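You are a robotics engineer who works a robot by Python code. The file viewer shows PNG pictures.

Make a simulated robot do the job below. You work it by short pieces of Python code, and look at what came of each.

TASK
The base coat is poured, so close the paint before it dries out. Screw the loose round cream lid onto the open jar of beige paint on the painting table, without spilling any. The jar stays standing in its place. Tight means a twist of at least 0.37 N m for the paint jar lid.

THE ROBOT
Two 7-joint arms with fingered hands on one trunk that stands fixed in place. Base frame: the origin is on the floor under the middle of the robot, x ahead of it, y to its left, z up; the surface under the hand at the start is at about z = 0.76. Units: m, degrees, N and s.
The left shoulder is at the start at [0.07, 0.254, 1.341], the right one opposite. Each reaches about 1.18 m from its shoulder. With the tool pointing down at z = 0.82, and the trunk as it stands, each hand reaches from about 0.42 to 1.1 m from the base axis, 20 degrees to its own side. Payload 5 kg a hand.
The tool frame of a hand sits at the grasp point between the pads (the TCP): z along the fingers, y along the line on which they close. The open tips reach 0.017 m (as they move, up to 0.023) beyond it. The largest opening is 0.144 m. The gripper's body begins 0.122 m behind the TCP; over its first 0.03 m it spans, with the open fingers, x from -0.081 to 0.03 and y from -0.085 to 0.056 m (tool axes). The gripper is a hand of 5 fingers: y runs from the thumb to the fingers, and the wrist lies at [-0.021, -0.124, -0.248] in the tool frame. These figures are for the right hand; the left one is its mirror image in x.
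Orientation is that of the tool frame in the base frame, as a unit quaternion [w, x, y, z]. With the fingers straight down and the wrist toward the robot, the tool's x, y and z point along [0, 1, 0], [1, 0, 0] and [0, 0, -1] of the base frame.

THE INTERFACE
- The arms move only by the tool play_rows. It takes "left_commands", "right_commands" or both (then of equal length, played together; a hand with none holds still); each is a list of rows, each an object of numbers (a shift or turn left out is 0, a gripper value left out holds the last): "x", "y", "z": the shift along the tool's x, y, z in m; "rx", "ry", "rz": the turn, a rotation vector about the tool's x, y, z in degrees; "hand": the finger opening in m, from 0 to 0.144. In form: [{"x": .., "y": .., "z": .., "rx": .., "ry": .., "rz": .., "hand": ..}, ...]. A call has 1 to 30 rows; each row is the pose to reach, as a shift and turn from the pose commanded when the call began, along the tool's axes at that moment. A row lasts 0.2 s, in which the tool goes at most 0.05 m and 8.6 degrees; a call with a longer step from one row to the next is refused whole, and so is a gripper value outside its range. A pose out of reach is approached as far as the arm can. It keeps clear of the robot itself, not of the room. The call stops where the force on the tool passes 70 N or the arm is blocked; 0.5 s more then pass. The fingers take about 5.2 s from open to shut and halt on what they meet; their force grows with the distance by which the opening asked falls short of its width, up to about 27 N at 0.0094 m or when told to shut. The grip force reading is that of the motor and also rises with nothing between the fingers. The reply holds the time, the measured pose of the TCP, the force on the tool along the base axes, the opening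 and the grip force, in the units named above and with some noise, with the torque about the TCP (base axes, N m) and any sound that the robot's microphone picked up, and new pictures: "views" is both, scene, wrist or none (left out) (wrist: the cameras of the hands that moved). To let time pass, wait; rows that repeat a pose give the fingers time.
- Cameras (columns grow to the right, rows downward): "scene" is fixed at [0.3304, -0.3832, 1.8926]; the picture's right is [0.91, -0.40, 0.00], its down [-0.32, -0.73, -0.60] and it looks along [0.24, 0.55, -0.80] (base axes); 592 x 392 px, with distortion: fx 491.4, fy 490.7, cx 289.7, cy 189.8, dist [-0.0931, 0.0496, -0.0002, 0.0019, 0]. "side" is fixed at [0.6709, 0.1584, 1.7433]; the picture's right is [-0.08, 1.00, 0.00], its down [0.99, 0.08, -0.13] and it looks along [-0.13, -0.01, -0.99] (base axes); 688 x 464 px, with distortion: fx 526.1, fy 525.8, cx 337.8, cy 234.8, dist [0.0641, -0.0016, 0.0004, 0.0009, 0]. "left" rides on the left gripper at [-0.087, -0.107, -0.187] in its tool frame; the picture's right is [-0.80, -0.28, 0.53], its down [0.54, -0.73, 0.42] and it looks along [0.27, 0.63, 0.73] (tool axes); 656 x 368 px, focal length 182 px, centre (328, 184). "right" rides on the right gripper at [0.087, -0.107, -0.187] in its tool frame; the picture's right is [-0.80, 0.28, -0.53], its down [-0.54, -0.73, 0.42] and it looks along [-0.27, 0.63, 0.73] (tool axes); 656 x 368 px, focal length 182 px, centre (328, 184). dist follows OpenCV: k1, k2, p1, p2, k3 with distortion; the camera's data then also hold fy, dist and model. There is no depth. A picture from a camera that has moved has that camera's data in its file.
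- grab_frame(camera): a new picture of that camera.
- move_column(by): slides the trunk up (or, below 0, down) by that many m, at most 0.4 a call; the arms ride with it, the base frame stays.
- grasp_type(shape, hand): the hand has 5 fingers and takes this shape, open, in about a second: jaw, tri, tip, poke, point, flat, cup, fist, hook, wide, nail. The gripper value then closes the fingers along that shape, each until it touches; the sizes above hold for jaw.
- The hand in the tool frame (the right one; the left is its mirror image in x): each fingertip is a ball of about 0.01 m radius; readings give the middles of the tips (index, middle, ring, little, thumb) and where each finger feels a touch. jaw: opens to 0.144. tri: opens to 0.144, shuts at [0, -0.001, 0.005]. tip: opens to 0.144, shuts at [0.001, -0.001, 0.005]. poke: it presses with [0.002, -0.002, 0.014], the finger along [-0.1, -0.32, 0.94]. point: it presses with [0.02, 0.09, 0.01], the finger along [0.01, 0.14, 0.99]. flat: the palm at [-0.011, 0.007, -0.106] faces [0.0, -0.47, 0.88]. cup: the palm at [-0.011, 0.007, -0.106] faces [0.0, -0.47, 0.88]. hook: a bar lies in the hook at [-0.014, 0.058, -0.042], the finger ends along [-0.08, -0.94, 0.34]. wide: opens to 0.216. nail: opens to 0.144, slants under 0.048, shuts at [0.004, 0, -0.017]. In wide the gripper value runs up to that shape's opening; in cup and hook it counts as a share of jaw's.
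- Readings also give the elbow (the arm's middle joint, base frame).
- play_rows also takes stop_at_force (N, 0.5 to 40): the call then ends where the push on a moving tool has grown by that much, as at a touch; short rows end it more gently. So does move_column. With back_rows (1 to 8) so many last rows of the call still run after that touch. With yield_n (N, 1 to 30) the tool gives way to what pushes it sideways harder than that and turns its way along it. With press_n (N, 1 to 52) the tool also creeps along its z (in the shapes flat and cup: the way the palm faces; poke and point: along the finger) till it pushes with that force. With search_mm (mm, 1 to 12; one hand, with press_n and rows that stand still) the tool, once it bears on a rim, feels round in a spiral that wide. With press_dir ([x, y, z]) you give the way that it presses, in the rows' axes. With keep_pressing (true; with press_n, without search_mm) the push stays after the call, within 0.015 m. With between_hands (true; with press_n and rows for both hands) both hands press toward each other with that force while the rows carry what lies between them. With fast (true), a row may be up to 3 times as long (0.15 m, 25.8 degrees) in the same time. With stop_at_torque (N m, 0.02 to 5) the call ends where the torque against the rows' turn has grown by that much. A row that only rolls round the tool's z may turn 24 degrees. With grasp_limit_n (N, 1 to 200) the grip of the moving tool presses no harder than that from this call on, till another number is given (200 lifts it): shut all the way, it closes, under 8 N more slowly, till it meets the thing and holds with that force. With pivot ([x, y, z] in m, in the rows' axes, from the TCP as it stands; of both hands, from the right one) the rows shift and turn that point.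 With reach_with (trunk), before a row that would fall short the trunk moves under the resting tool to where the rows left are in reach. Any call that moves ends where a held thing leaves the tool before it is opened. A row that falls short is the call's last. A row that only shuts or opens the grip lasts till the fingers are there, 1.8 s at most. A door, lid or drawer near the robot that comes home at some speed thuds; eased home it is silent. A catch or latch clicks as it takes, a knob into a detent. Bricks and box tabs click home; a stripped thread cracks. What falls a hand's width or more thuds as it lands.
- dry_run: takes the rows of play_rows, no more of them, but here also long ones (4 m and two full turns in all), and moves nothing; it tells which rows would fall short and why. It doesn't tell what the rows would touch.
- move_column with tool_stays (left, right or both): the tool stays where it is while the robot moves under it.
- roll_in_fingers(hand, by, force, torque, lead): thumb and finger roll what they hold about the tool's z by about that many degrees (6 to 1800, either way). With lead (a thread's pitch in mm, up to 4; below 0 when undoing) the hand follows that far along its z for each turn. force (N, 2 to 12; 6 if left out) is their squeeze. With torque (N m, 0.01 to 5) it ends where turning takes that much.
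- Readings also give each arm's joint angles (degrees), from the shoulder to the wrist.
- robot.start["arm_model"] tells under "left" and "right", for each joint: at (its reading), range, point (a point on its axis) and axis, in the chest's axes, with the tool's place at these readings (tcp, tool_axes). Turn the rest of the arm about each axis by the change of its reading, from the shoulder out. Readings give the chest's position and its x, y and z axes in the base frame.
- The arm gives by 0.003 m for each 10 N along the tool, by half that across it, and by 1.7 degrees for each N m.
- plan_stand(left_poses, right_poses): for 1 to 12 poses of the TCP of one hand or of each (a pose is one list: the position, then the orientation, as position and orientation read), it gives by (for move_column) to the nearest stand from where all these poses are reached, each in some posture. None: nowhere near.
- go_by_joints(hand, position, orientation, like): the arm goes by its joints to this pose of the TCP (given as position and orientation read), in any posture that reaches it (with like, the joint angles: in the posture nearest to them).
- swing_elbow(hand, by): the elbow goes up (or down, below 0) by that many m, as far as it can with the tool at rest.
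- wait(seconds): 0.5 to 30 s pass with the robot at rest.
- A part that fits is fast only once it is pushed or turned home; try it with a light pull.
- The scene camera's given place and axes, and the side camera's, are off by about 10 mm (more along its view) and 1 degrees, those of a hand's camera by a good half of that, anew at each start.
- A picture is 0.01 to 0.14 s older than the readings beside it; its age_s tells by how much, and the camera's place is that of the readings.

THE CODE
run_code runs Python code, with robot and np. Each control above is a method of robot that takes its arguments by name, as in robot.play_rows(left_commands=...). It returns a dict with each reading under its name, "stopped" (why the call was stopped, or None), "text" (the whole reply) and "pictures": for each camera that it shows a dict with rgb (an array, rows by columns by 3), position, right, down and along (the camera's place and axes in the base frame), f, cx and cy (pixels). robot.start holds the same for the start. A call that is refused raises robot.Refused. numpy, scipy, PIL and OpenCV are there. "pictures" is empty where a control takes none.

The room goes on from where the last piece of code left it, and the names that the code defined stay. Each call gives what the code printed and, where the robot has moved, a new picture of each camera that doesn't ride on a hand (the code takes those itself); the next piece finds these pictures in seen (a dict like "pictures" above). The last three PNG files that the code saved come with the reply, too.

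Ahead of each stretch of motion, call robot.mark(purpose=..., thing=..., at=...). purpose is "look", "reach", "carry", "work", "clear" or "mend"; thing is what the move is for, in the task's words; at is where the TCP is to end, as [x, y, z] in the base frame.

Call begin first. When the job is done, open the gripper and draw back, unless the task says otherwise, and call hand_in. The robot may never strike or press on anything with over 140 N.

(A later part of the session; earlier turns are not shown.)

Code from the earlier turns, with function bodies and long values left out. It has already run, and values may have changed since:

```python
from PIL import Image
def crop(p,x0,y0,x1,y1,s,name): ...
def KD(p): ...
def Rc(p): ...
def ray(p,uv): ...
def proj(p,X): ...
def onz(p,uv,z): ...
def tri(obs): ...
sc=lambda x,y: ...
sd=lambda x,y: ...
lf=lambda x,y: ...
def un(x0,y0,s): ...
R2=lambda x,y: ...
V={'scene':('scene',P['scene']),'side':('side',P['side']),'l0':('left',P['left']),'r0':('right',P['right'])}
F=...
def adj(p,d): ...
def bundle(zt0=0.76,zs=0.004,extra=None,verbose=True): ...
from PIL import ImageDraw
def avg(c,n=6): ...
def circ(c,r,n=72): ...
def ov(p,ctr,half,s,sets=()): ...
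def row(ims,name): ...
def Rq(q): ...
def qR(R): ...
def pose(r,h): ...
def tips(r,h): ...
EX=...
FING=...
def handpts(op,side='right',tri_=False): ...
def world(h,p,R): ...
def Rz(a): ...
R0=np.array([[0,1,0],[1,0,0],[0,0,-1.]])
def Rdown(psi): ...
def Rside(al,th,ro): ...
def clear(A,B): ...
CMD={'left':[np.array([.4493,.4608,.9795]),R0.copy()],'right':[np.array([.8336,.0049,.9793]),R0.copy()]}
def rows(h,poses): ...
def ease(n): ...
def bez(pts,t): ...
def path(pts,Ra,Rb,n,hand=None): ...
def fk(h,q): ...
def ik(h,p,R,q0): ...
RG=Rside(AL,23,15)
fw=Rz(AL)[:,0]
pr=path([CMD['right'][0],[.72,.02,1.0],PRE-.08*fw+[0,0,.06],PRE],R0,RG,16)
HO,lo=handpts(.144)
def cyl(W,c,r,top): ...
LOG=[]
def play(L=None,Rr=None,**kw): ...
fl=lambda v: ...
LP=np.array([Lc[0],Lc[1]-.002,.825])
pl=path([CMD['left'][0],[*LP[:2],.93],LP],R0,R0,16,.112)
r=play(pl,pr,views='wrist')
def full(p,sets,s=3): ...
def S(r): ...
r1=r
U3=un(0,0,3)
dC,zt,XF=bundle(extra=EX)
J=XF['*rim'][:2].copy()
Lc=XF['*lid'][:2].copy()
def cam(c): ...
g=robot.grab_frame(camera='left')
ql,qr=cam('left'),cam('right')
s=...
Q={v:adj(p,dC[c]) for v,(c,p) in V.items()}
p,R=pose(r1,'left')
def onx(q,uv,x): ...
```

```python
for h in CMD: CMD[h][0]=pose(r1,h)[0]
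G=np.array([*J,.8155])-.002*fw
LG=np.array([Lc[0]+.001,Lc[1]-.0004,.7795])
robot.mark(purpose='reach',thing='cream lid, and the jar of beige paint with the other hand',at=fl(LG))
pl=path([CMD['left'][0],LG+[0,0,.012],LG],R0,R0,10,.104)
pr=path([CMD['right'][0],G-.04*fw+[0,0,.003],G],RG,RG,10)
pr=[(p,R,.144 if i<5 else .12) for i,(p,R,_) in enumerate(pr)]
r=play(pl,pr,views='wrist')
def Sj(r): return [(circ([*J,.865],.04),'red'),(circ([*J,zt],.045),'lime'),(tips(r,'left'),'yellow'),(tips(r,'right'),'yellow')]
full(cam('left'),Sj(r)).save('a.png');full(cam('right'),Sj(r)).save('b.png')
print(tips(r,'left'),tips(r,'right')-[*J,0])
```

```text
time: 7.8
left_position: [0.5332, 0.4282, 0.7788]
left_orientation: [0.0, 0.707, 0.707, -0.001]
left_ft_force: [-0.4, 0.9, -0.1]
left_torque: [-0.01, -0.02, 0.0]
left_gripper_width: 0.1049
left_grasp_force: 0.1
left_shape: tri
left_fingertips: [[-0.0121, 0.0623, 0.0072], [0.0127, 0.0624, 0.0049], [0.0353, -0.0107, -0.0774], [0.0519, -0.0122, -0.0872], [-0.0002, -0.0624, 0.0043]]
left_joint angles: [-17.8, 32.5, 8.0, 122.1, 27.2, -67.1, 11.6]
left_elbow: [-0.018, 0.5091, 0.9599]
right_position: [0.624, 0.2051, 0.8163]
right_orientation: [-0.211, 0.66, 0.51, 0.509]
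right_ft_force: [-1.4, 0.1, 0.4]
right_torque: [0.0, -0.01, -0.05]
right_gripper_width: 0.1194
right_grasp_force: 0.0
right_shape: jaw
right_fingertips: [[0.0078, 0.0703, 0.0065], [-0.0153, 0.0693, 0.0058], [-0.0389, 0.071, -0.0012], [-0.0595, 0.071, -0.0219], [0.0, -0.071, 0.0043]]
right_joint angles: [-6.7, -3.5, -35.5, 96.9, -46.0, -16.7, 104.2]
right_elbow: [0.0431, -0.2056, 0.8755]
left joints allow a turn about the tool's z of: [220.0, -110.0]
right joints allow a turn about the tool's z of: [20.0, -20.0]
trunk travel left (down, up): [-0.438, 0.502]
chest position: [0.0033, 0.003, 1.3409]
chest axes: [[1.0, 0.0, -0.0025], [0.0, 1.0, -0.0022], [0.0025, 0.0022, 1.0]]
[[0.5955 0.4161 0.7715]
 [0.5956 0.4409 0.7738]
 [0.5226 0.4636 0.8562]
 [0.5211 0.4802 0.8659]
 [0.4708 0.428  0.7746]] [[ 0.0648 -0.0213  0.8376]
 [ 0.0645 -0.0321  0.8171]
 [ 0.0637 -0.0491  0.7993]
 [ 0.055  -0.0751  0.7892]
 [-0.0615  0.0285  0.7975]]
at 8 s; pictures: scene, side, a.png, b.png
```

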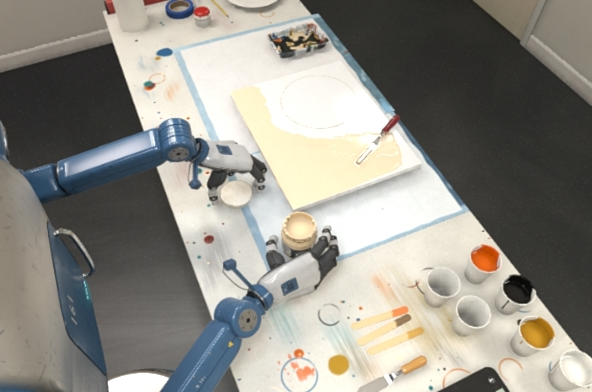

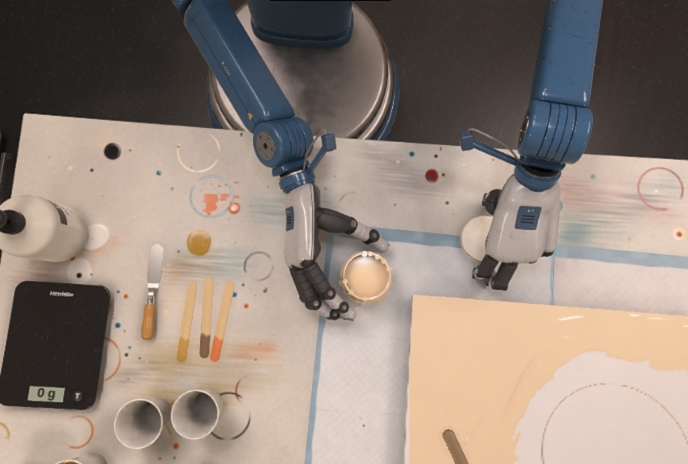

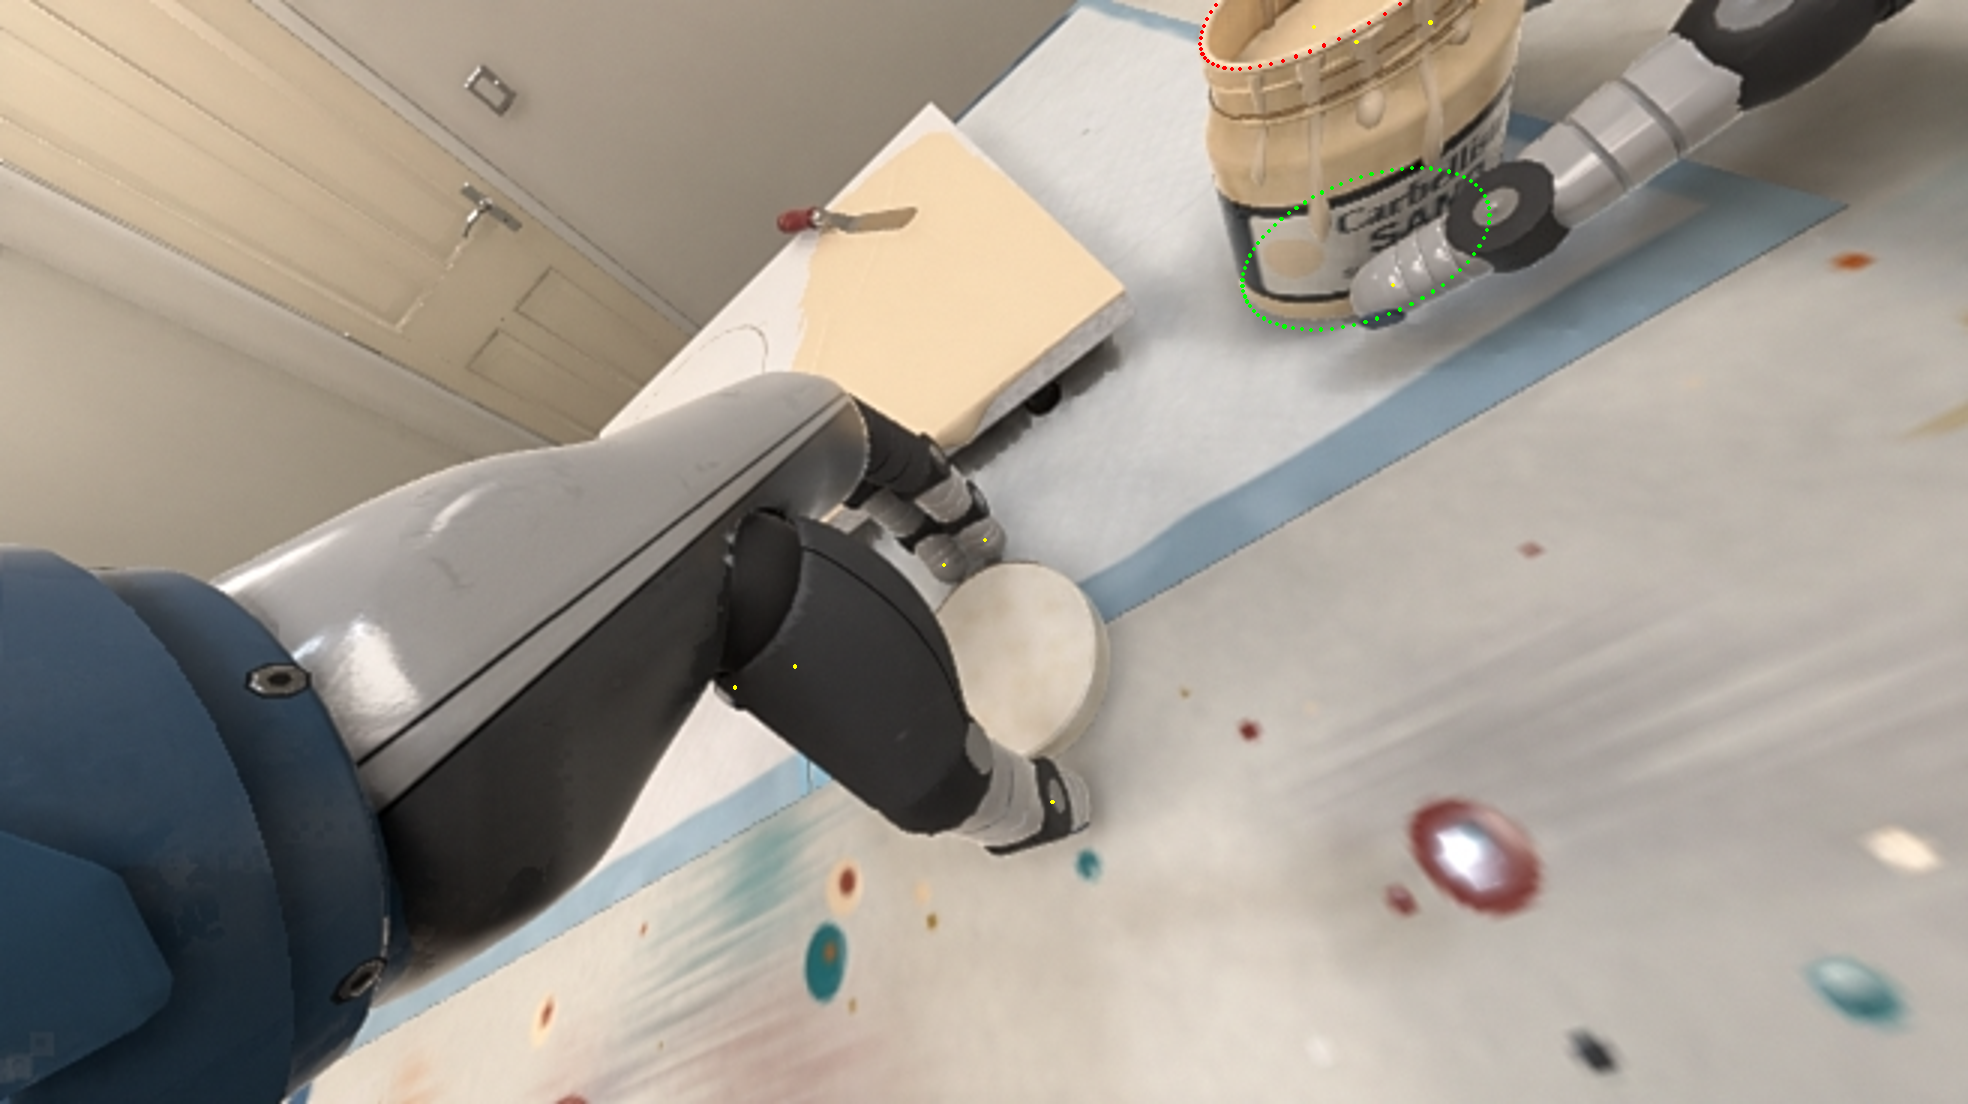

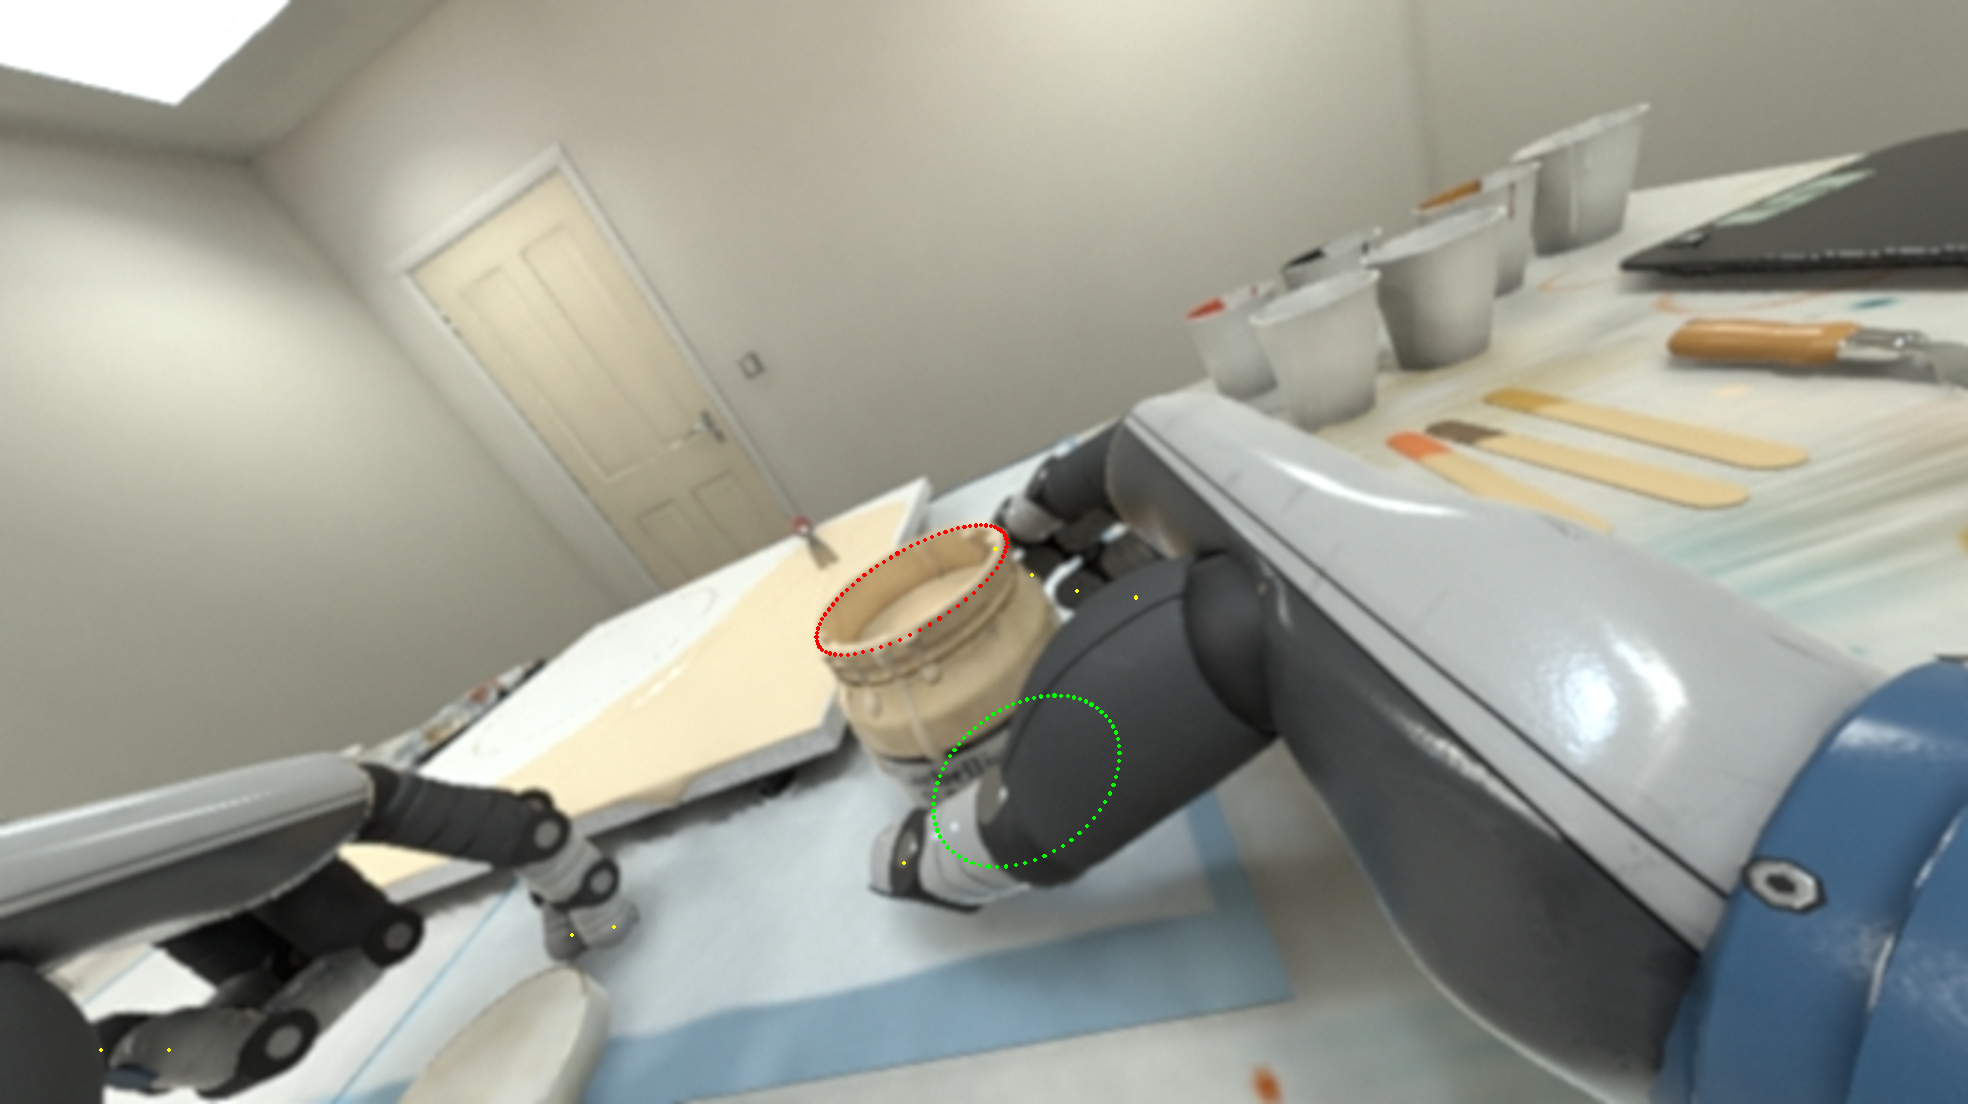

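```python
pL=CMD['left'][0]-[0,0,.0006];pR=CMD['right'][0]+.001*fw-[0,0,.001]
r=play([(pL,R0,0.)],[(pR,RG,0.)],grasp_limit_n=16)
full(cam('left'),Sj(r)).save('a.png');full(cam('right'),Sj(r)).save('b.png')
print(tips(r,'left'),tips(r,'right')-[*J,0])
```

```text
time: 8.6
left_position: [0.5332, 0.4283, 0.7783]
left_orientation: [0.0, 0.707, 0.707, -0.001]
left_ft_force: [0.8, -1.0, 0.8]
left_torque: [-0.01, -0.02, 0.0]
left_gripper_width: 0.0919
left_grasp_force: 0.0
left_shape: tri
left_fingertips: [[-0.0125, 0.0558, 0.0064], [0.0125, 0.055, 0.0057], [0.0353, -0.0107, -0.0774], [0.0519, -0.0122, -0.0872], [-0.0008, -0.057, 0.0042]]
left_joint angles: [-17.8, 32.5, 8.1, 122.2, 27.2, -67.1, 11.6]
left_elbow: [-0.0182, 0.5081, 0.9549]
right_position: [0.6249, 0.2065, 0.8157]
right_orientation: [-0.211, 0.66, 0.51, 0.509]
right_ft_force: [0.0, -0.3, 0.6]
right_torque: [-0.03, -0.01, -0.04]
right_gripper_width: 0.1021
right_grasp_force: 0.0
right_shape: jaw
right_fingertips: [[0.0081, 0.0632, 0.0057], [-0.0153, 0.0622, 0.0044], [-0.0389, 0.0635, 0.0], [-0.0613, 0.0685, -0.0217], [0.0, -0.0612, 0.0043]]
right_joint angles: [-6.1, -2.9, -36.2, 96.8, -47.2, -17.4, 106.2]
right_elbow: [0.0476, -0.208, 0.8704]
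left joints allow a turn about the tool's z of: [220.0, -110.0]
right joints allow a turn about the tool's z of: [20.0, -20.0]
trunk travel left (down, up): [-0.438, 0.502]
chest position: [0.0033, 0.0029, 1.3398]
chest axes: [[1.0, 0.0, -0.0026], [0.0, 1.0, -0.0022], [0.0026, 0.0022, 1.0]]
[[0.589  0.4158 0.7718]
 [0.5882 0.4408 0.7725]
 [0.5226 0.4637 0.8557]
 [0.5211 0.4803 0.8654]
 [0.4762 0.4275 0.7742]] [[ 0.059  -0.0176  0.8359]
 [ 0.0584 -0.029   0.8154]
 [ 0.0585 -0.0439  0.7965]
 [ 0.0539 -0.0734  0.7863]
 [-0.0519  0.0261  0.7993]]
at 9 s; pictures: scene, side, a.png, b.png
```

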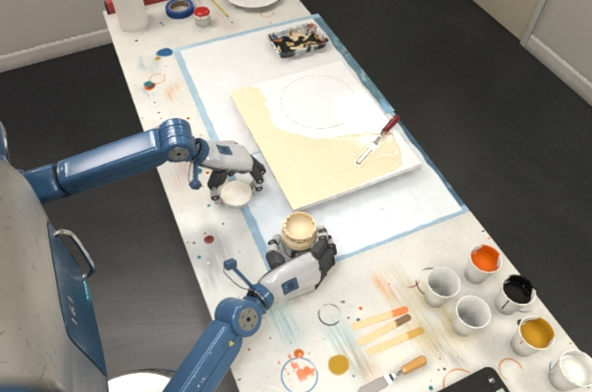

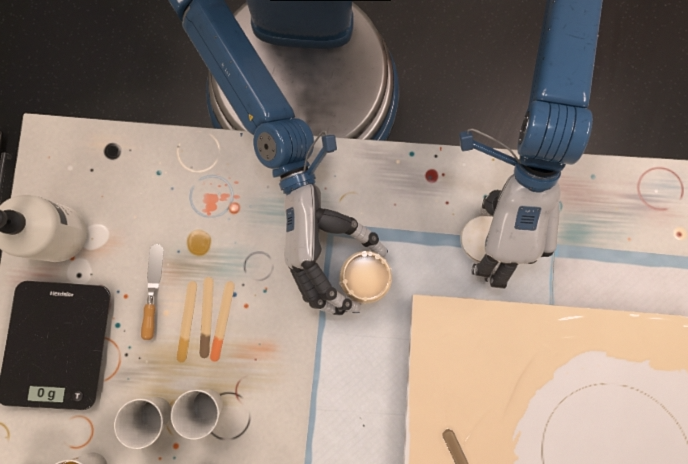

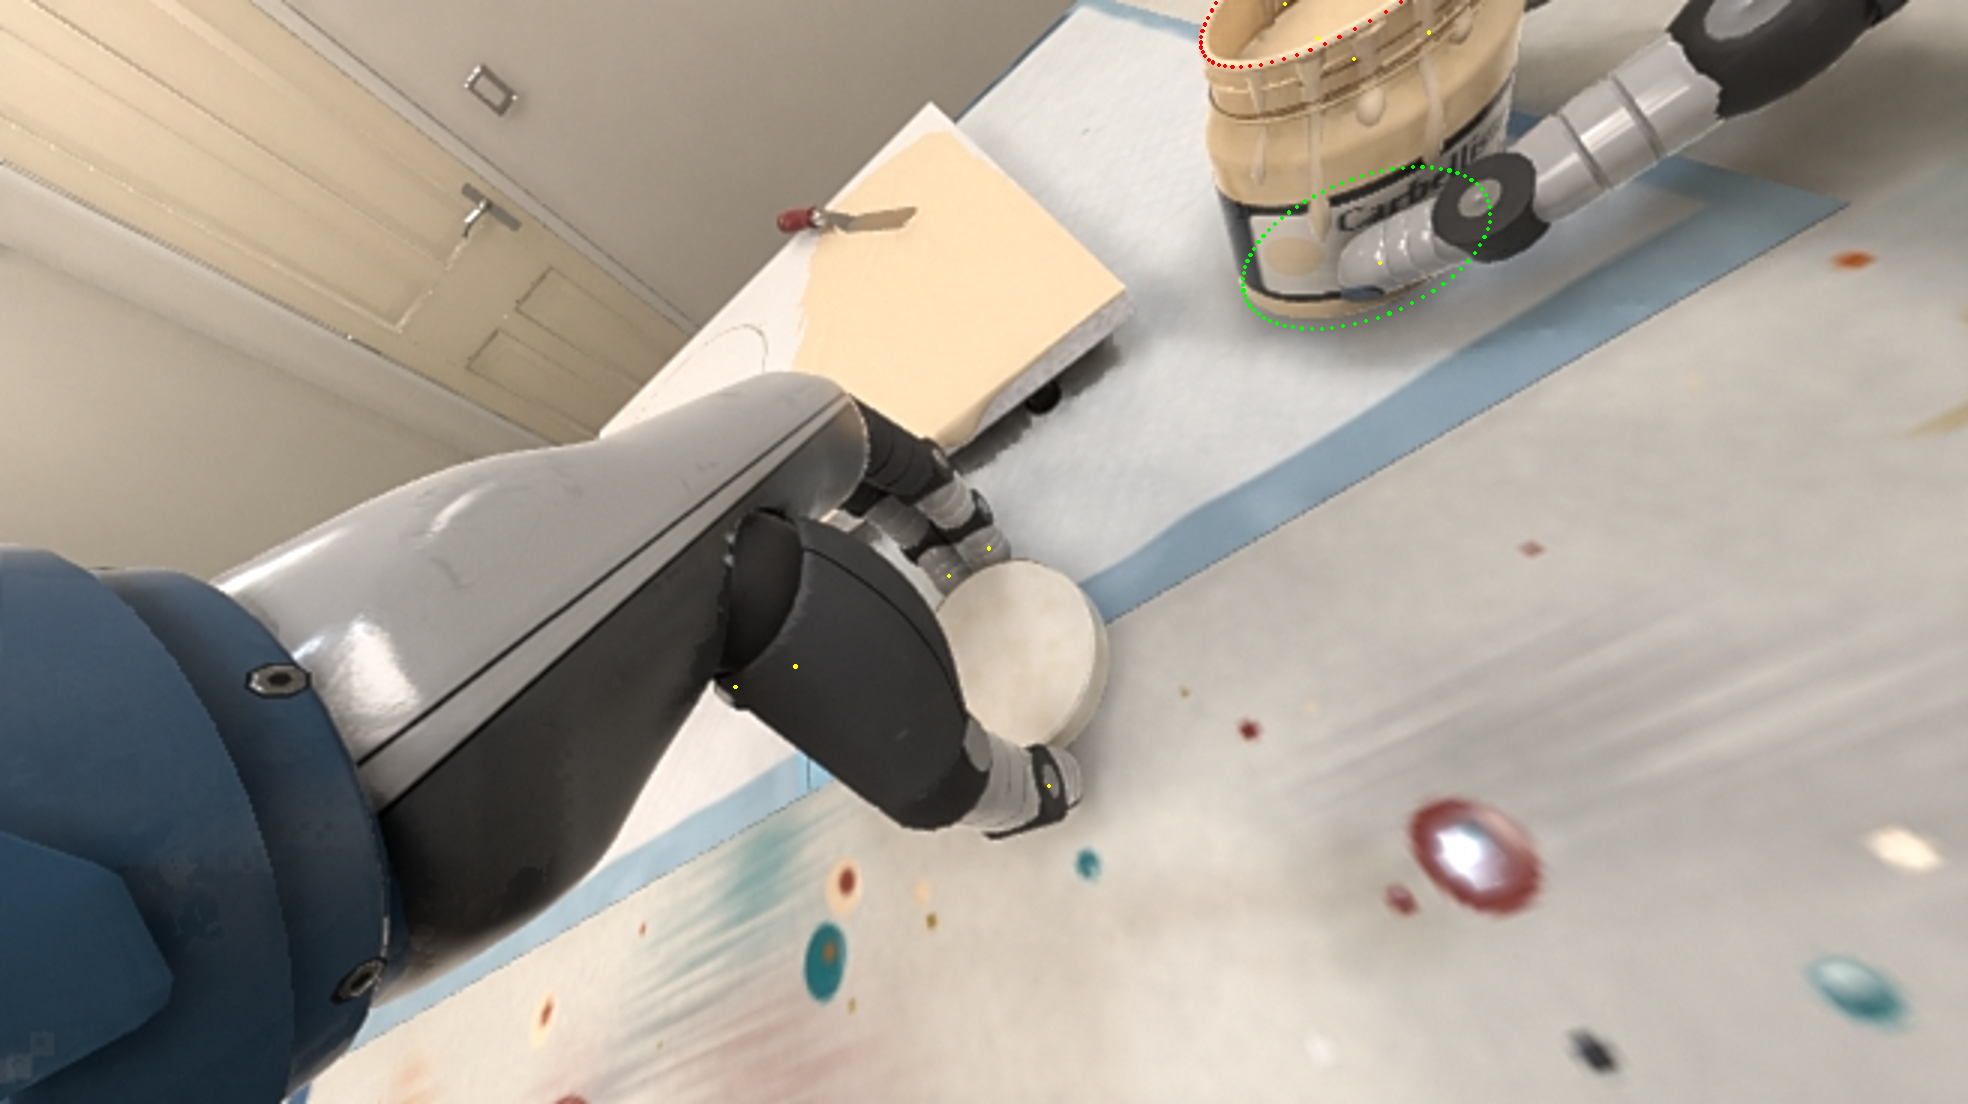

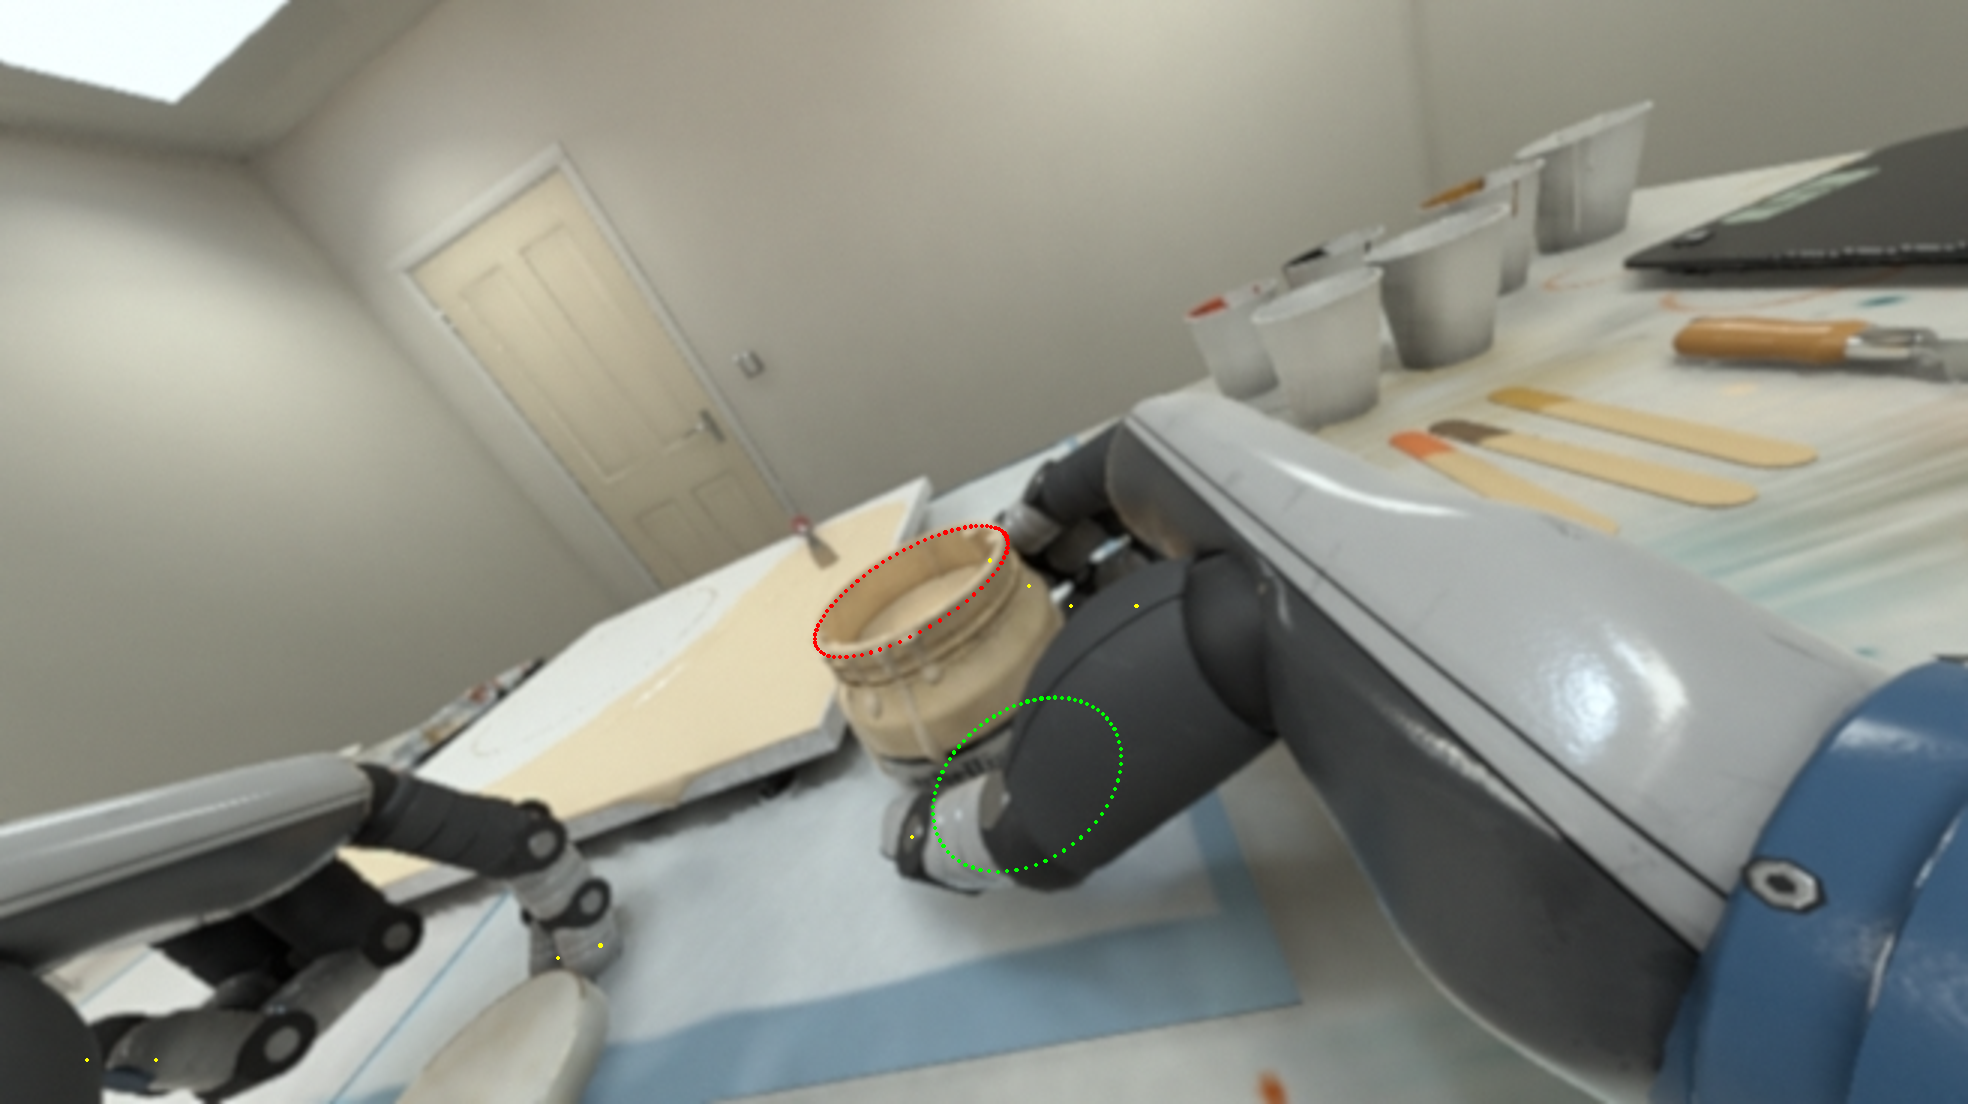

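```python
r=robot.wait(seconds=.5);print(r['text']);rg=r
ql,qr,qs=cam('left'),cam('right'),cam('side')
s=Sj(r)+[(circ(XF['*lid'],.044),'red'),(circ([*Lc,.761],.044),'lime')]
row([ov(ql,[*Lc,.77],48,10,s),ov(qr,[*Lc,.79],48,10,s)],'a.png')
row([ov(qs,[*J,.83],48,10,s),ov(qr,[*J,.84],60,8,s)],'b.png')
ov(ql,[*J,.81],70,10,s).save('c.png')
print(tips(r,'left'),tips(r,'right')-[*J,0])
```

```text
time: 9.7
left_position: [0.5342, 0.427, 0.7792]
left_orientation: [0.0, 0.707, 0.707, 0.0]
left_ft_force: [0.3, 0.1, 2.1]
left_mean force: [0.23, -0.03, 0.51]
left_torque: [0.01, -0.02, 0.05]
left_gripper_width: 0.0802
left_grasp_force: 16.5
left_shape: tri
left_fingertips: [[-0.0119, 0.0489, 0.0055], [0.0125, 0.0502, 0.0065], [0.0348, -0.0101, -0.0852], [0.0511, -0.01, -0.0932], [0.0002, -0.0525, 0.0037]]
left_touch: [[-0.0105, 0.0415, 0.0058], [0.0106, 0.0434, 0.0064], -, -, [0.0026, -0.0445, 0.0037]]
left_joint angles: [-17.7, 32.5, 8.1, 122.2, 27.2, -67.0, 11.6]
left_elbow: [-0.0164, 0.511, 0.9553]
right_position: [0.6249, 0.2064, 0.8157]
right_orientation: [-0.211, 0.66, 0.51, 0.509]
right_ft_force: [0.1, 0.4, -0.1]
right_mean force: [0.68, -0.55, -0.05]
right_torque: [0.02, 0.02, 0.01]
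right_gripper_width: 0.0876
right_grasp_force: 16.2
right_shape: jaw
right_fingertips: [[0.0086, 0.0528, 0.0069], [-0.0164, 0.0481, 0.0051], [-0.0387, 0.0459, 0.0004], [-0.0613, 0.0501, -0.0164], [0.0, -0.0585, 0.004]]
right_touch: [[0.0099, 0.0448, 0.0051], [-0.0141, 0.0394, 0.0042], -, -, [-0.0015, -0.0498, 0.0055]]
right_joint angles: [-6.0, -2.9, -36.3, 96.8, -47.1, -17.4, 106.1]
right_elbow: [0.0476, -0.208, 0.8704]
trunk travel left (down, up): [-0.438, 0.502]
chest position: [0.0034, 0.0028, 1.3399]
chest axes: [[1.0, -0.0001, -0.0026], [0.0001, 1.0, -0.0022], [0.0026, 0.0022, 1.0]]
crop 287 171 10
crop 96 315 10
crop 316 228 10
crop 253 151 8
crop 380 -24 10
[[0.5831 0.4151 0.7737]
 [0.5844 0.4395 0.7727]
 [0.5241 0.4618 0.8644]
 [0.5242 0.4781 0.8724]
 [0.4817 0.4272 0.7755]] [[ 0.0503 -0.0125  0.8333]
 [ 0.0463 -0.0236  0.8107]
 [ 0.043  -0.0367  0.7922]
 [ 0.04   -0.0621  0.7798]
 [-0.0496  0.0247  0.8   ]]
at 10 s; pictures: scene, side, a.png, b.png, c.png
```

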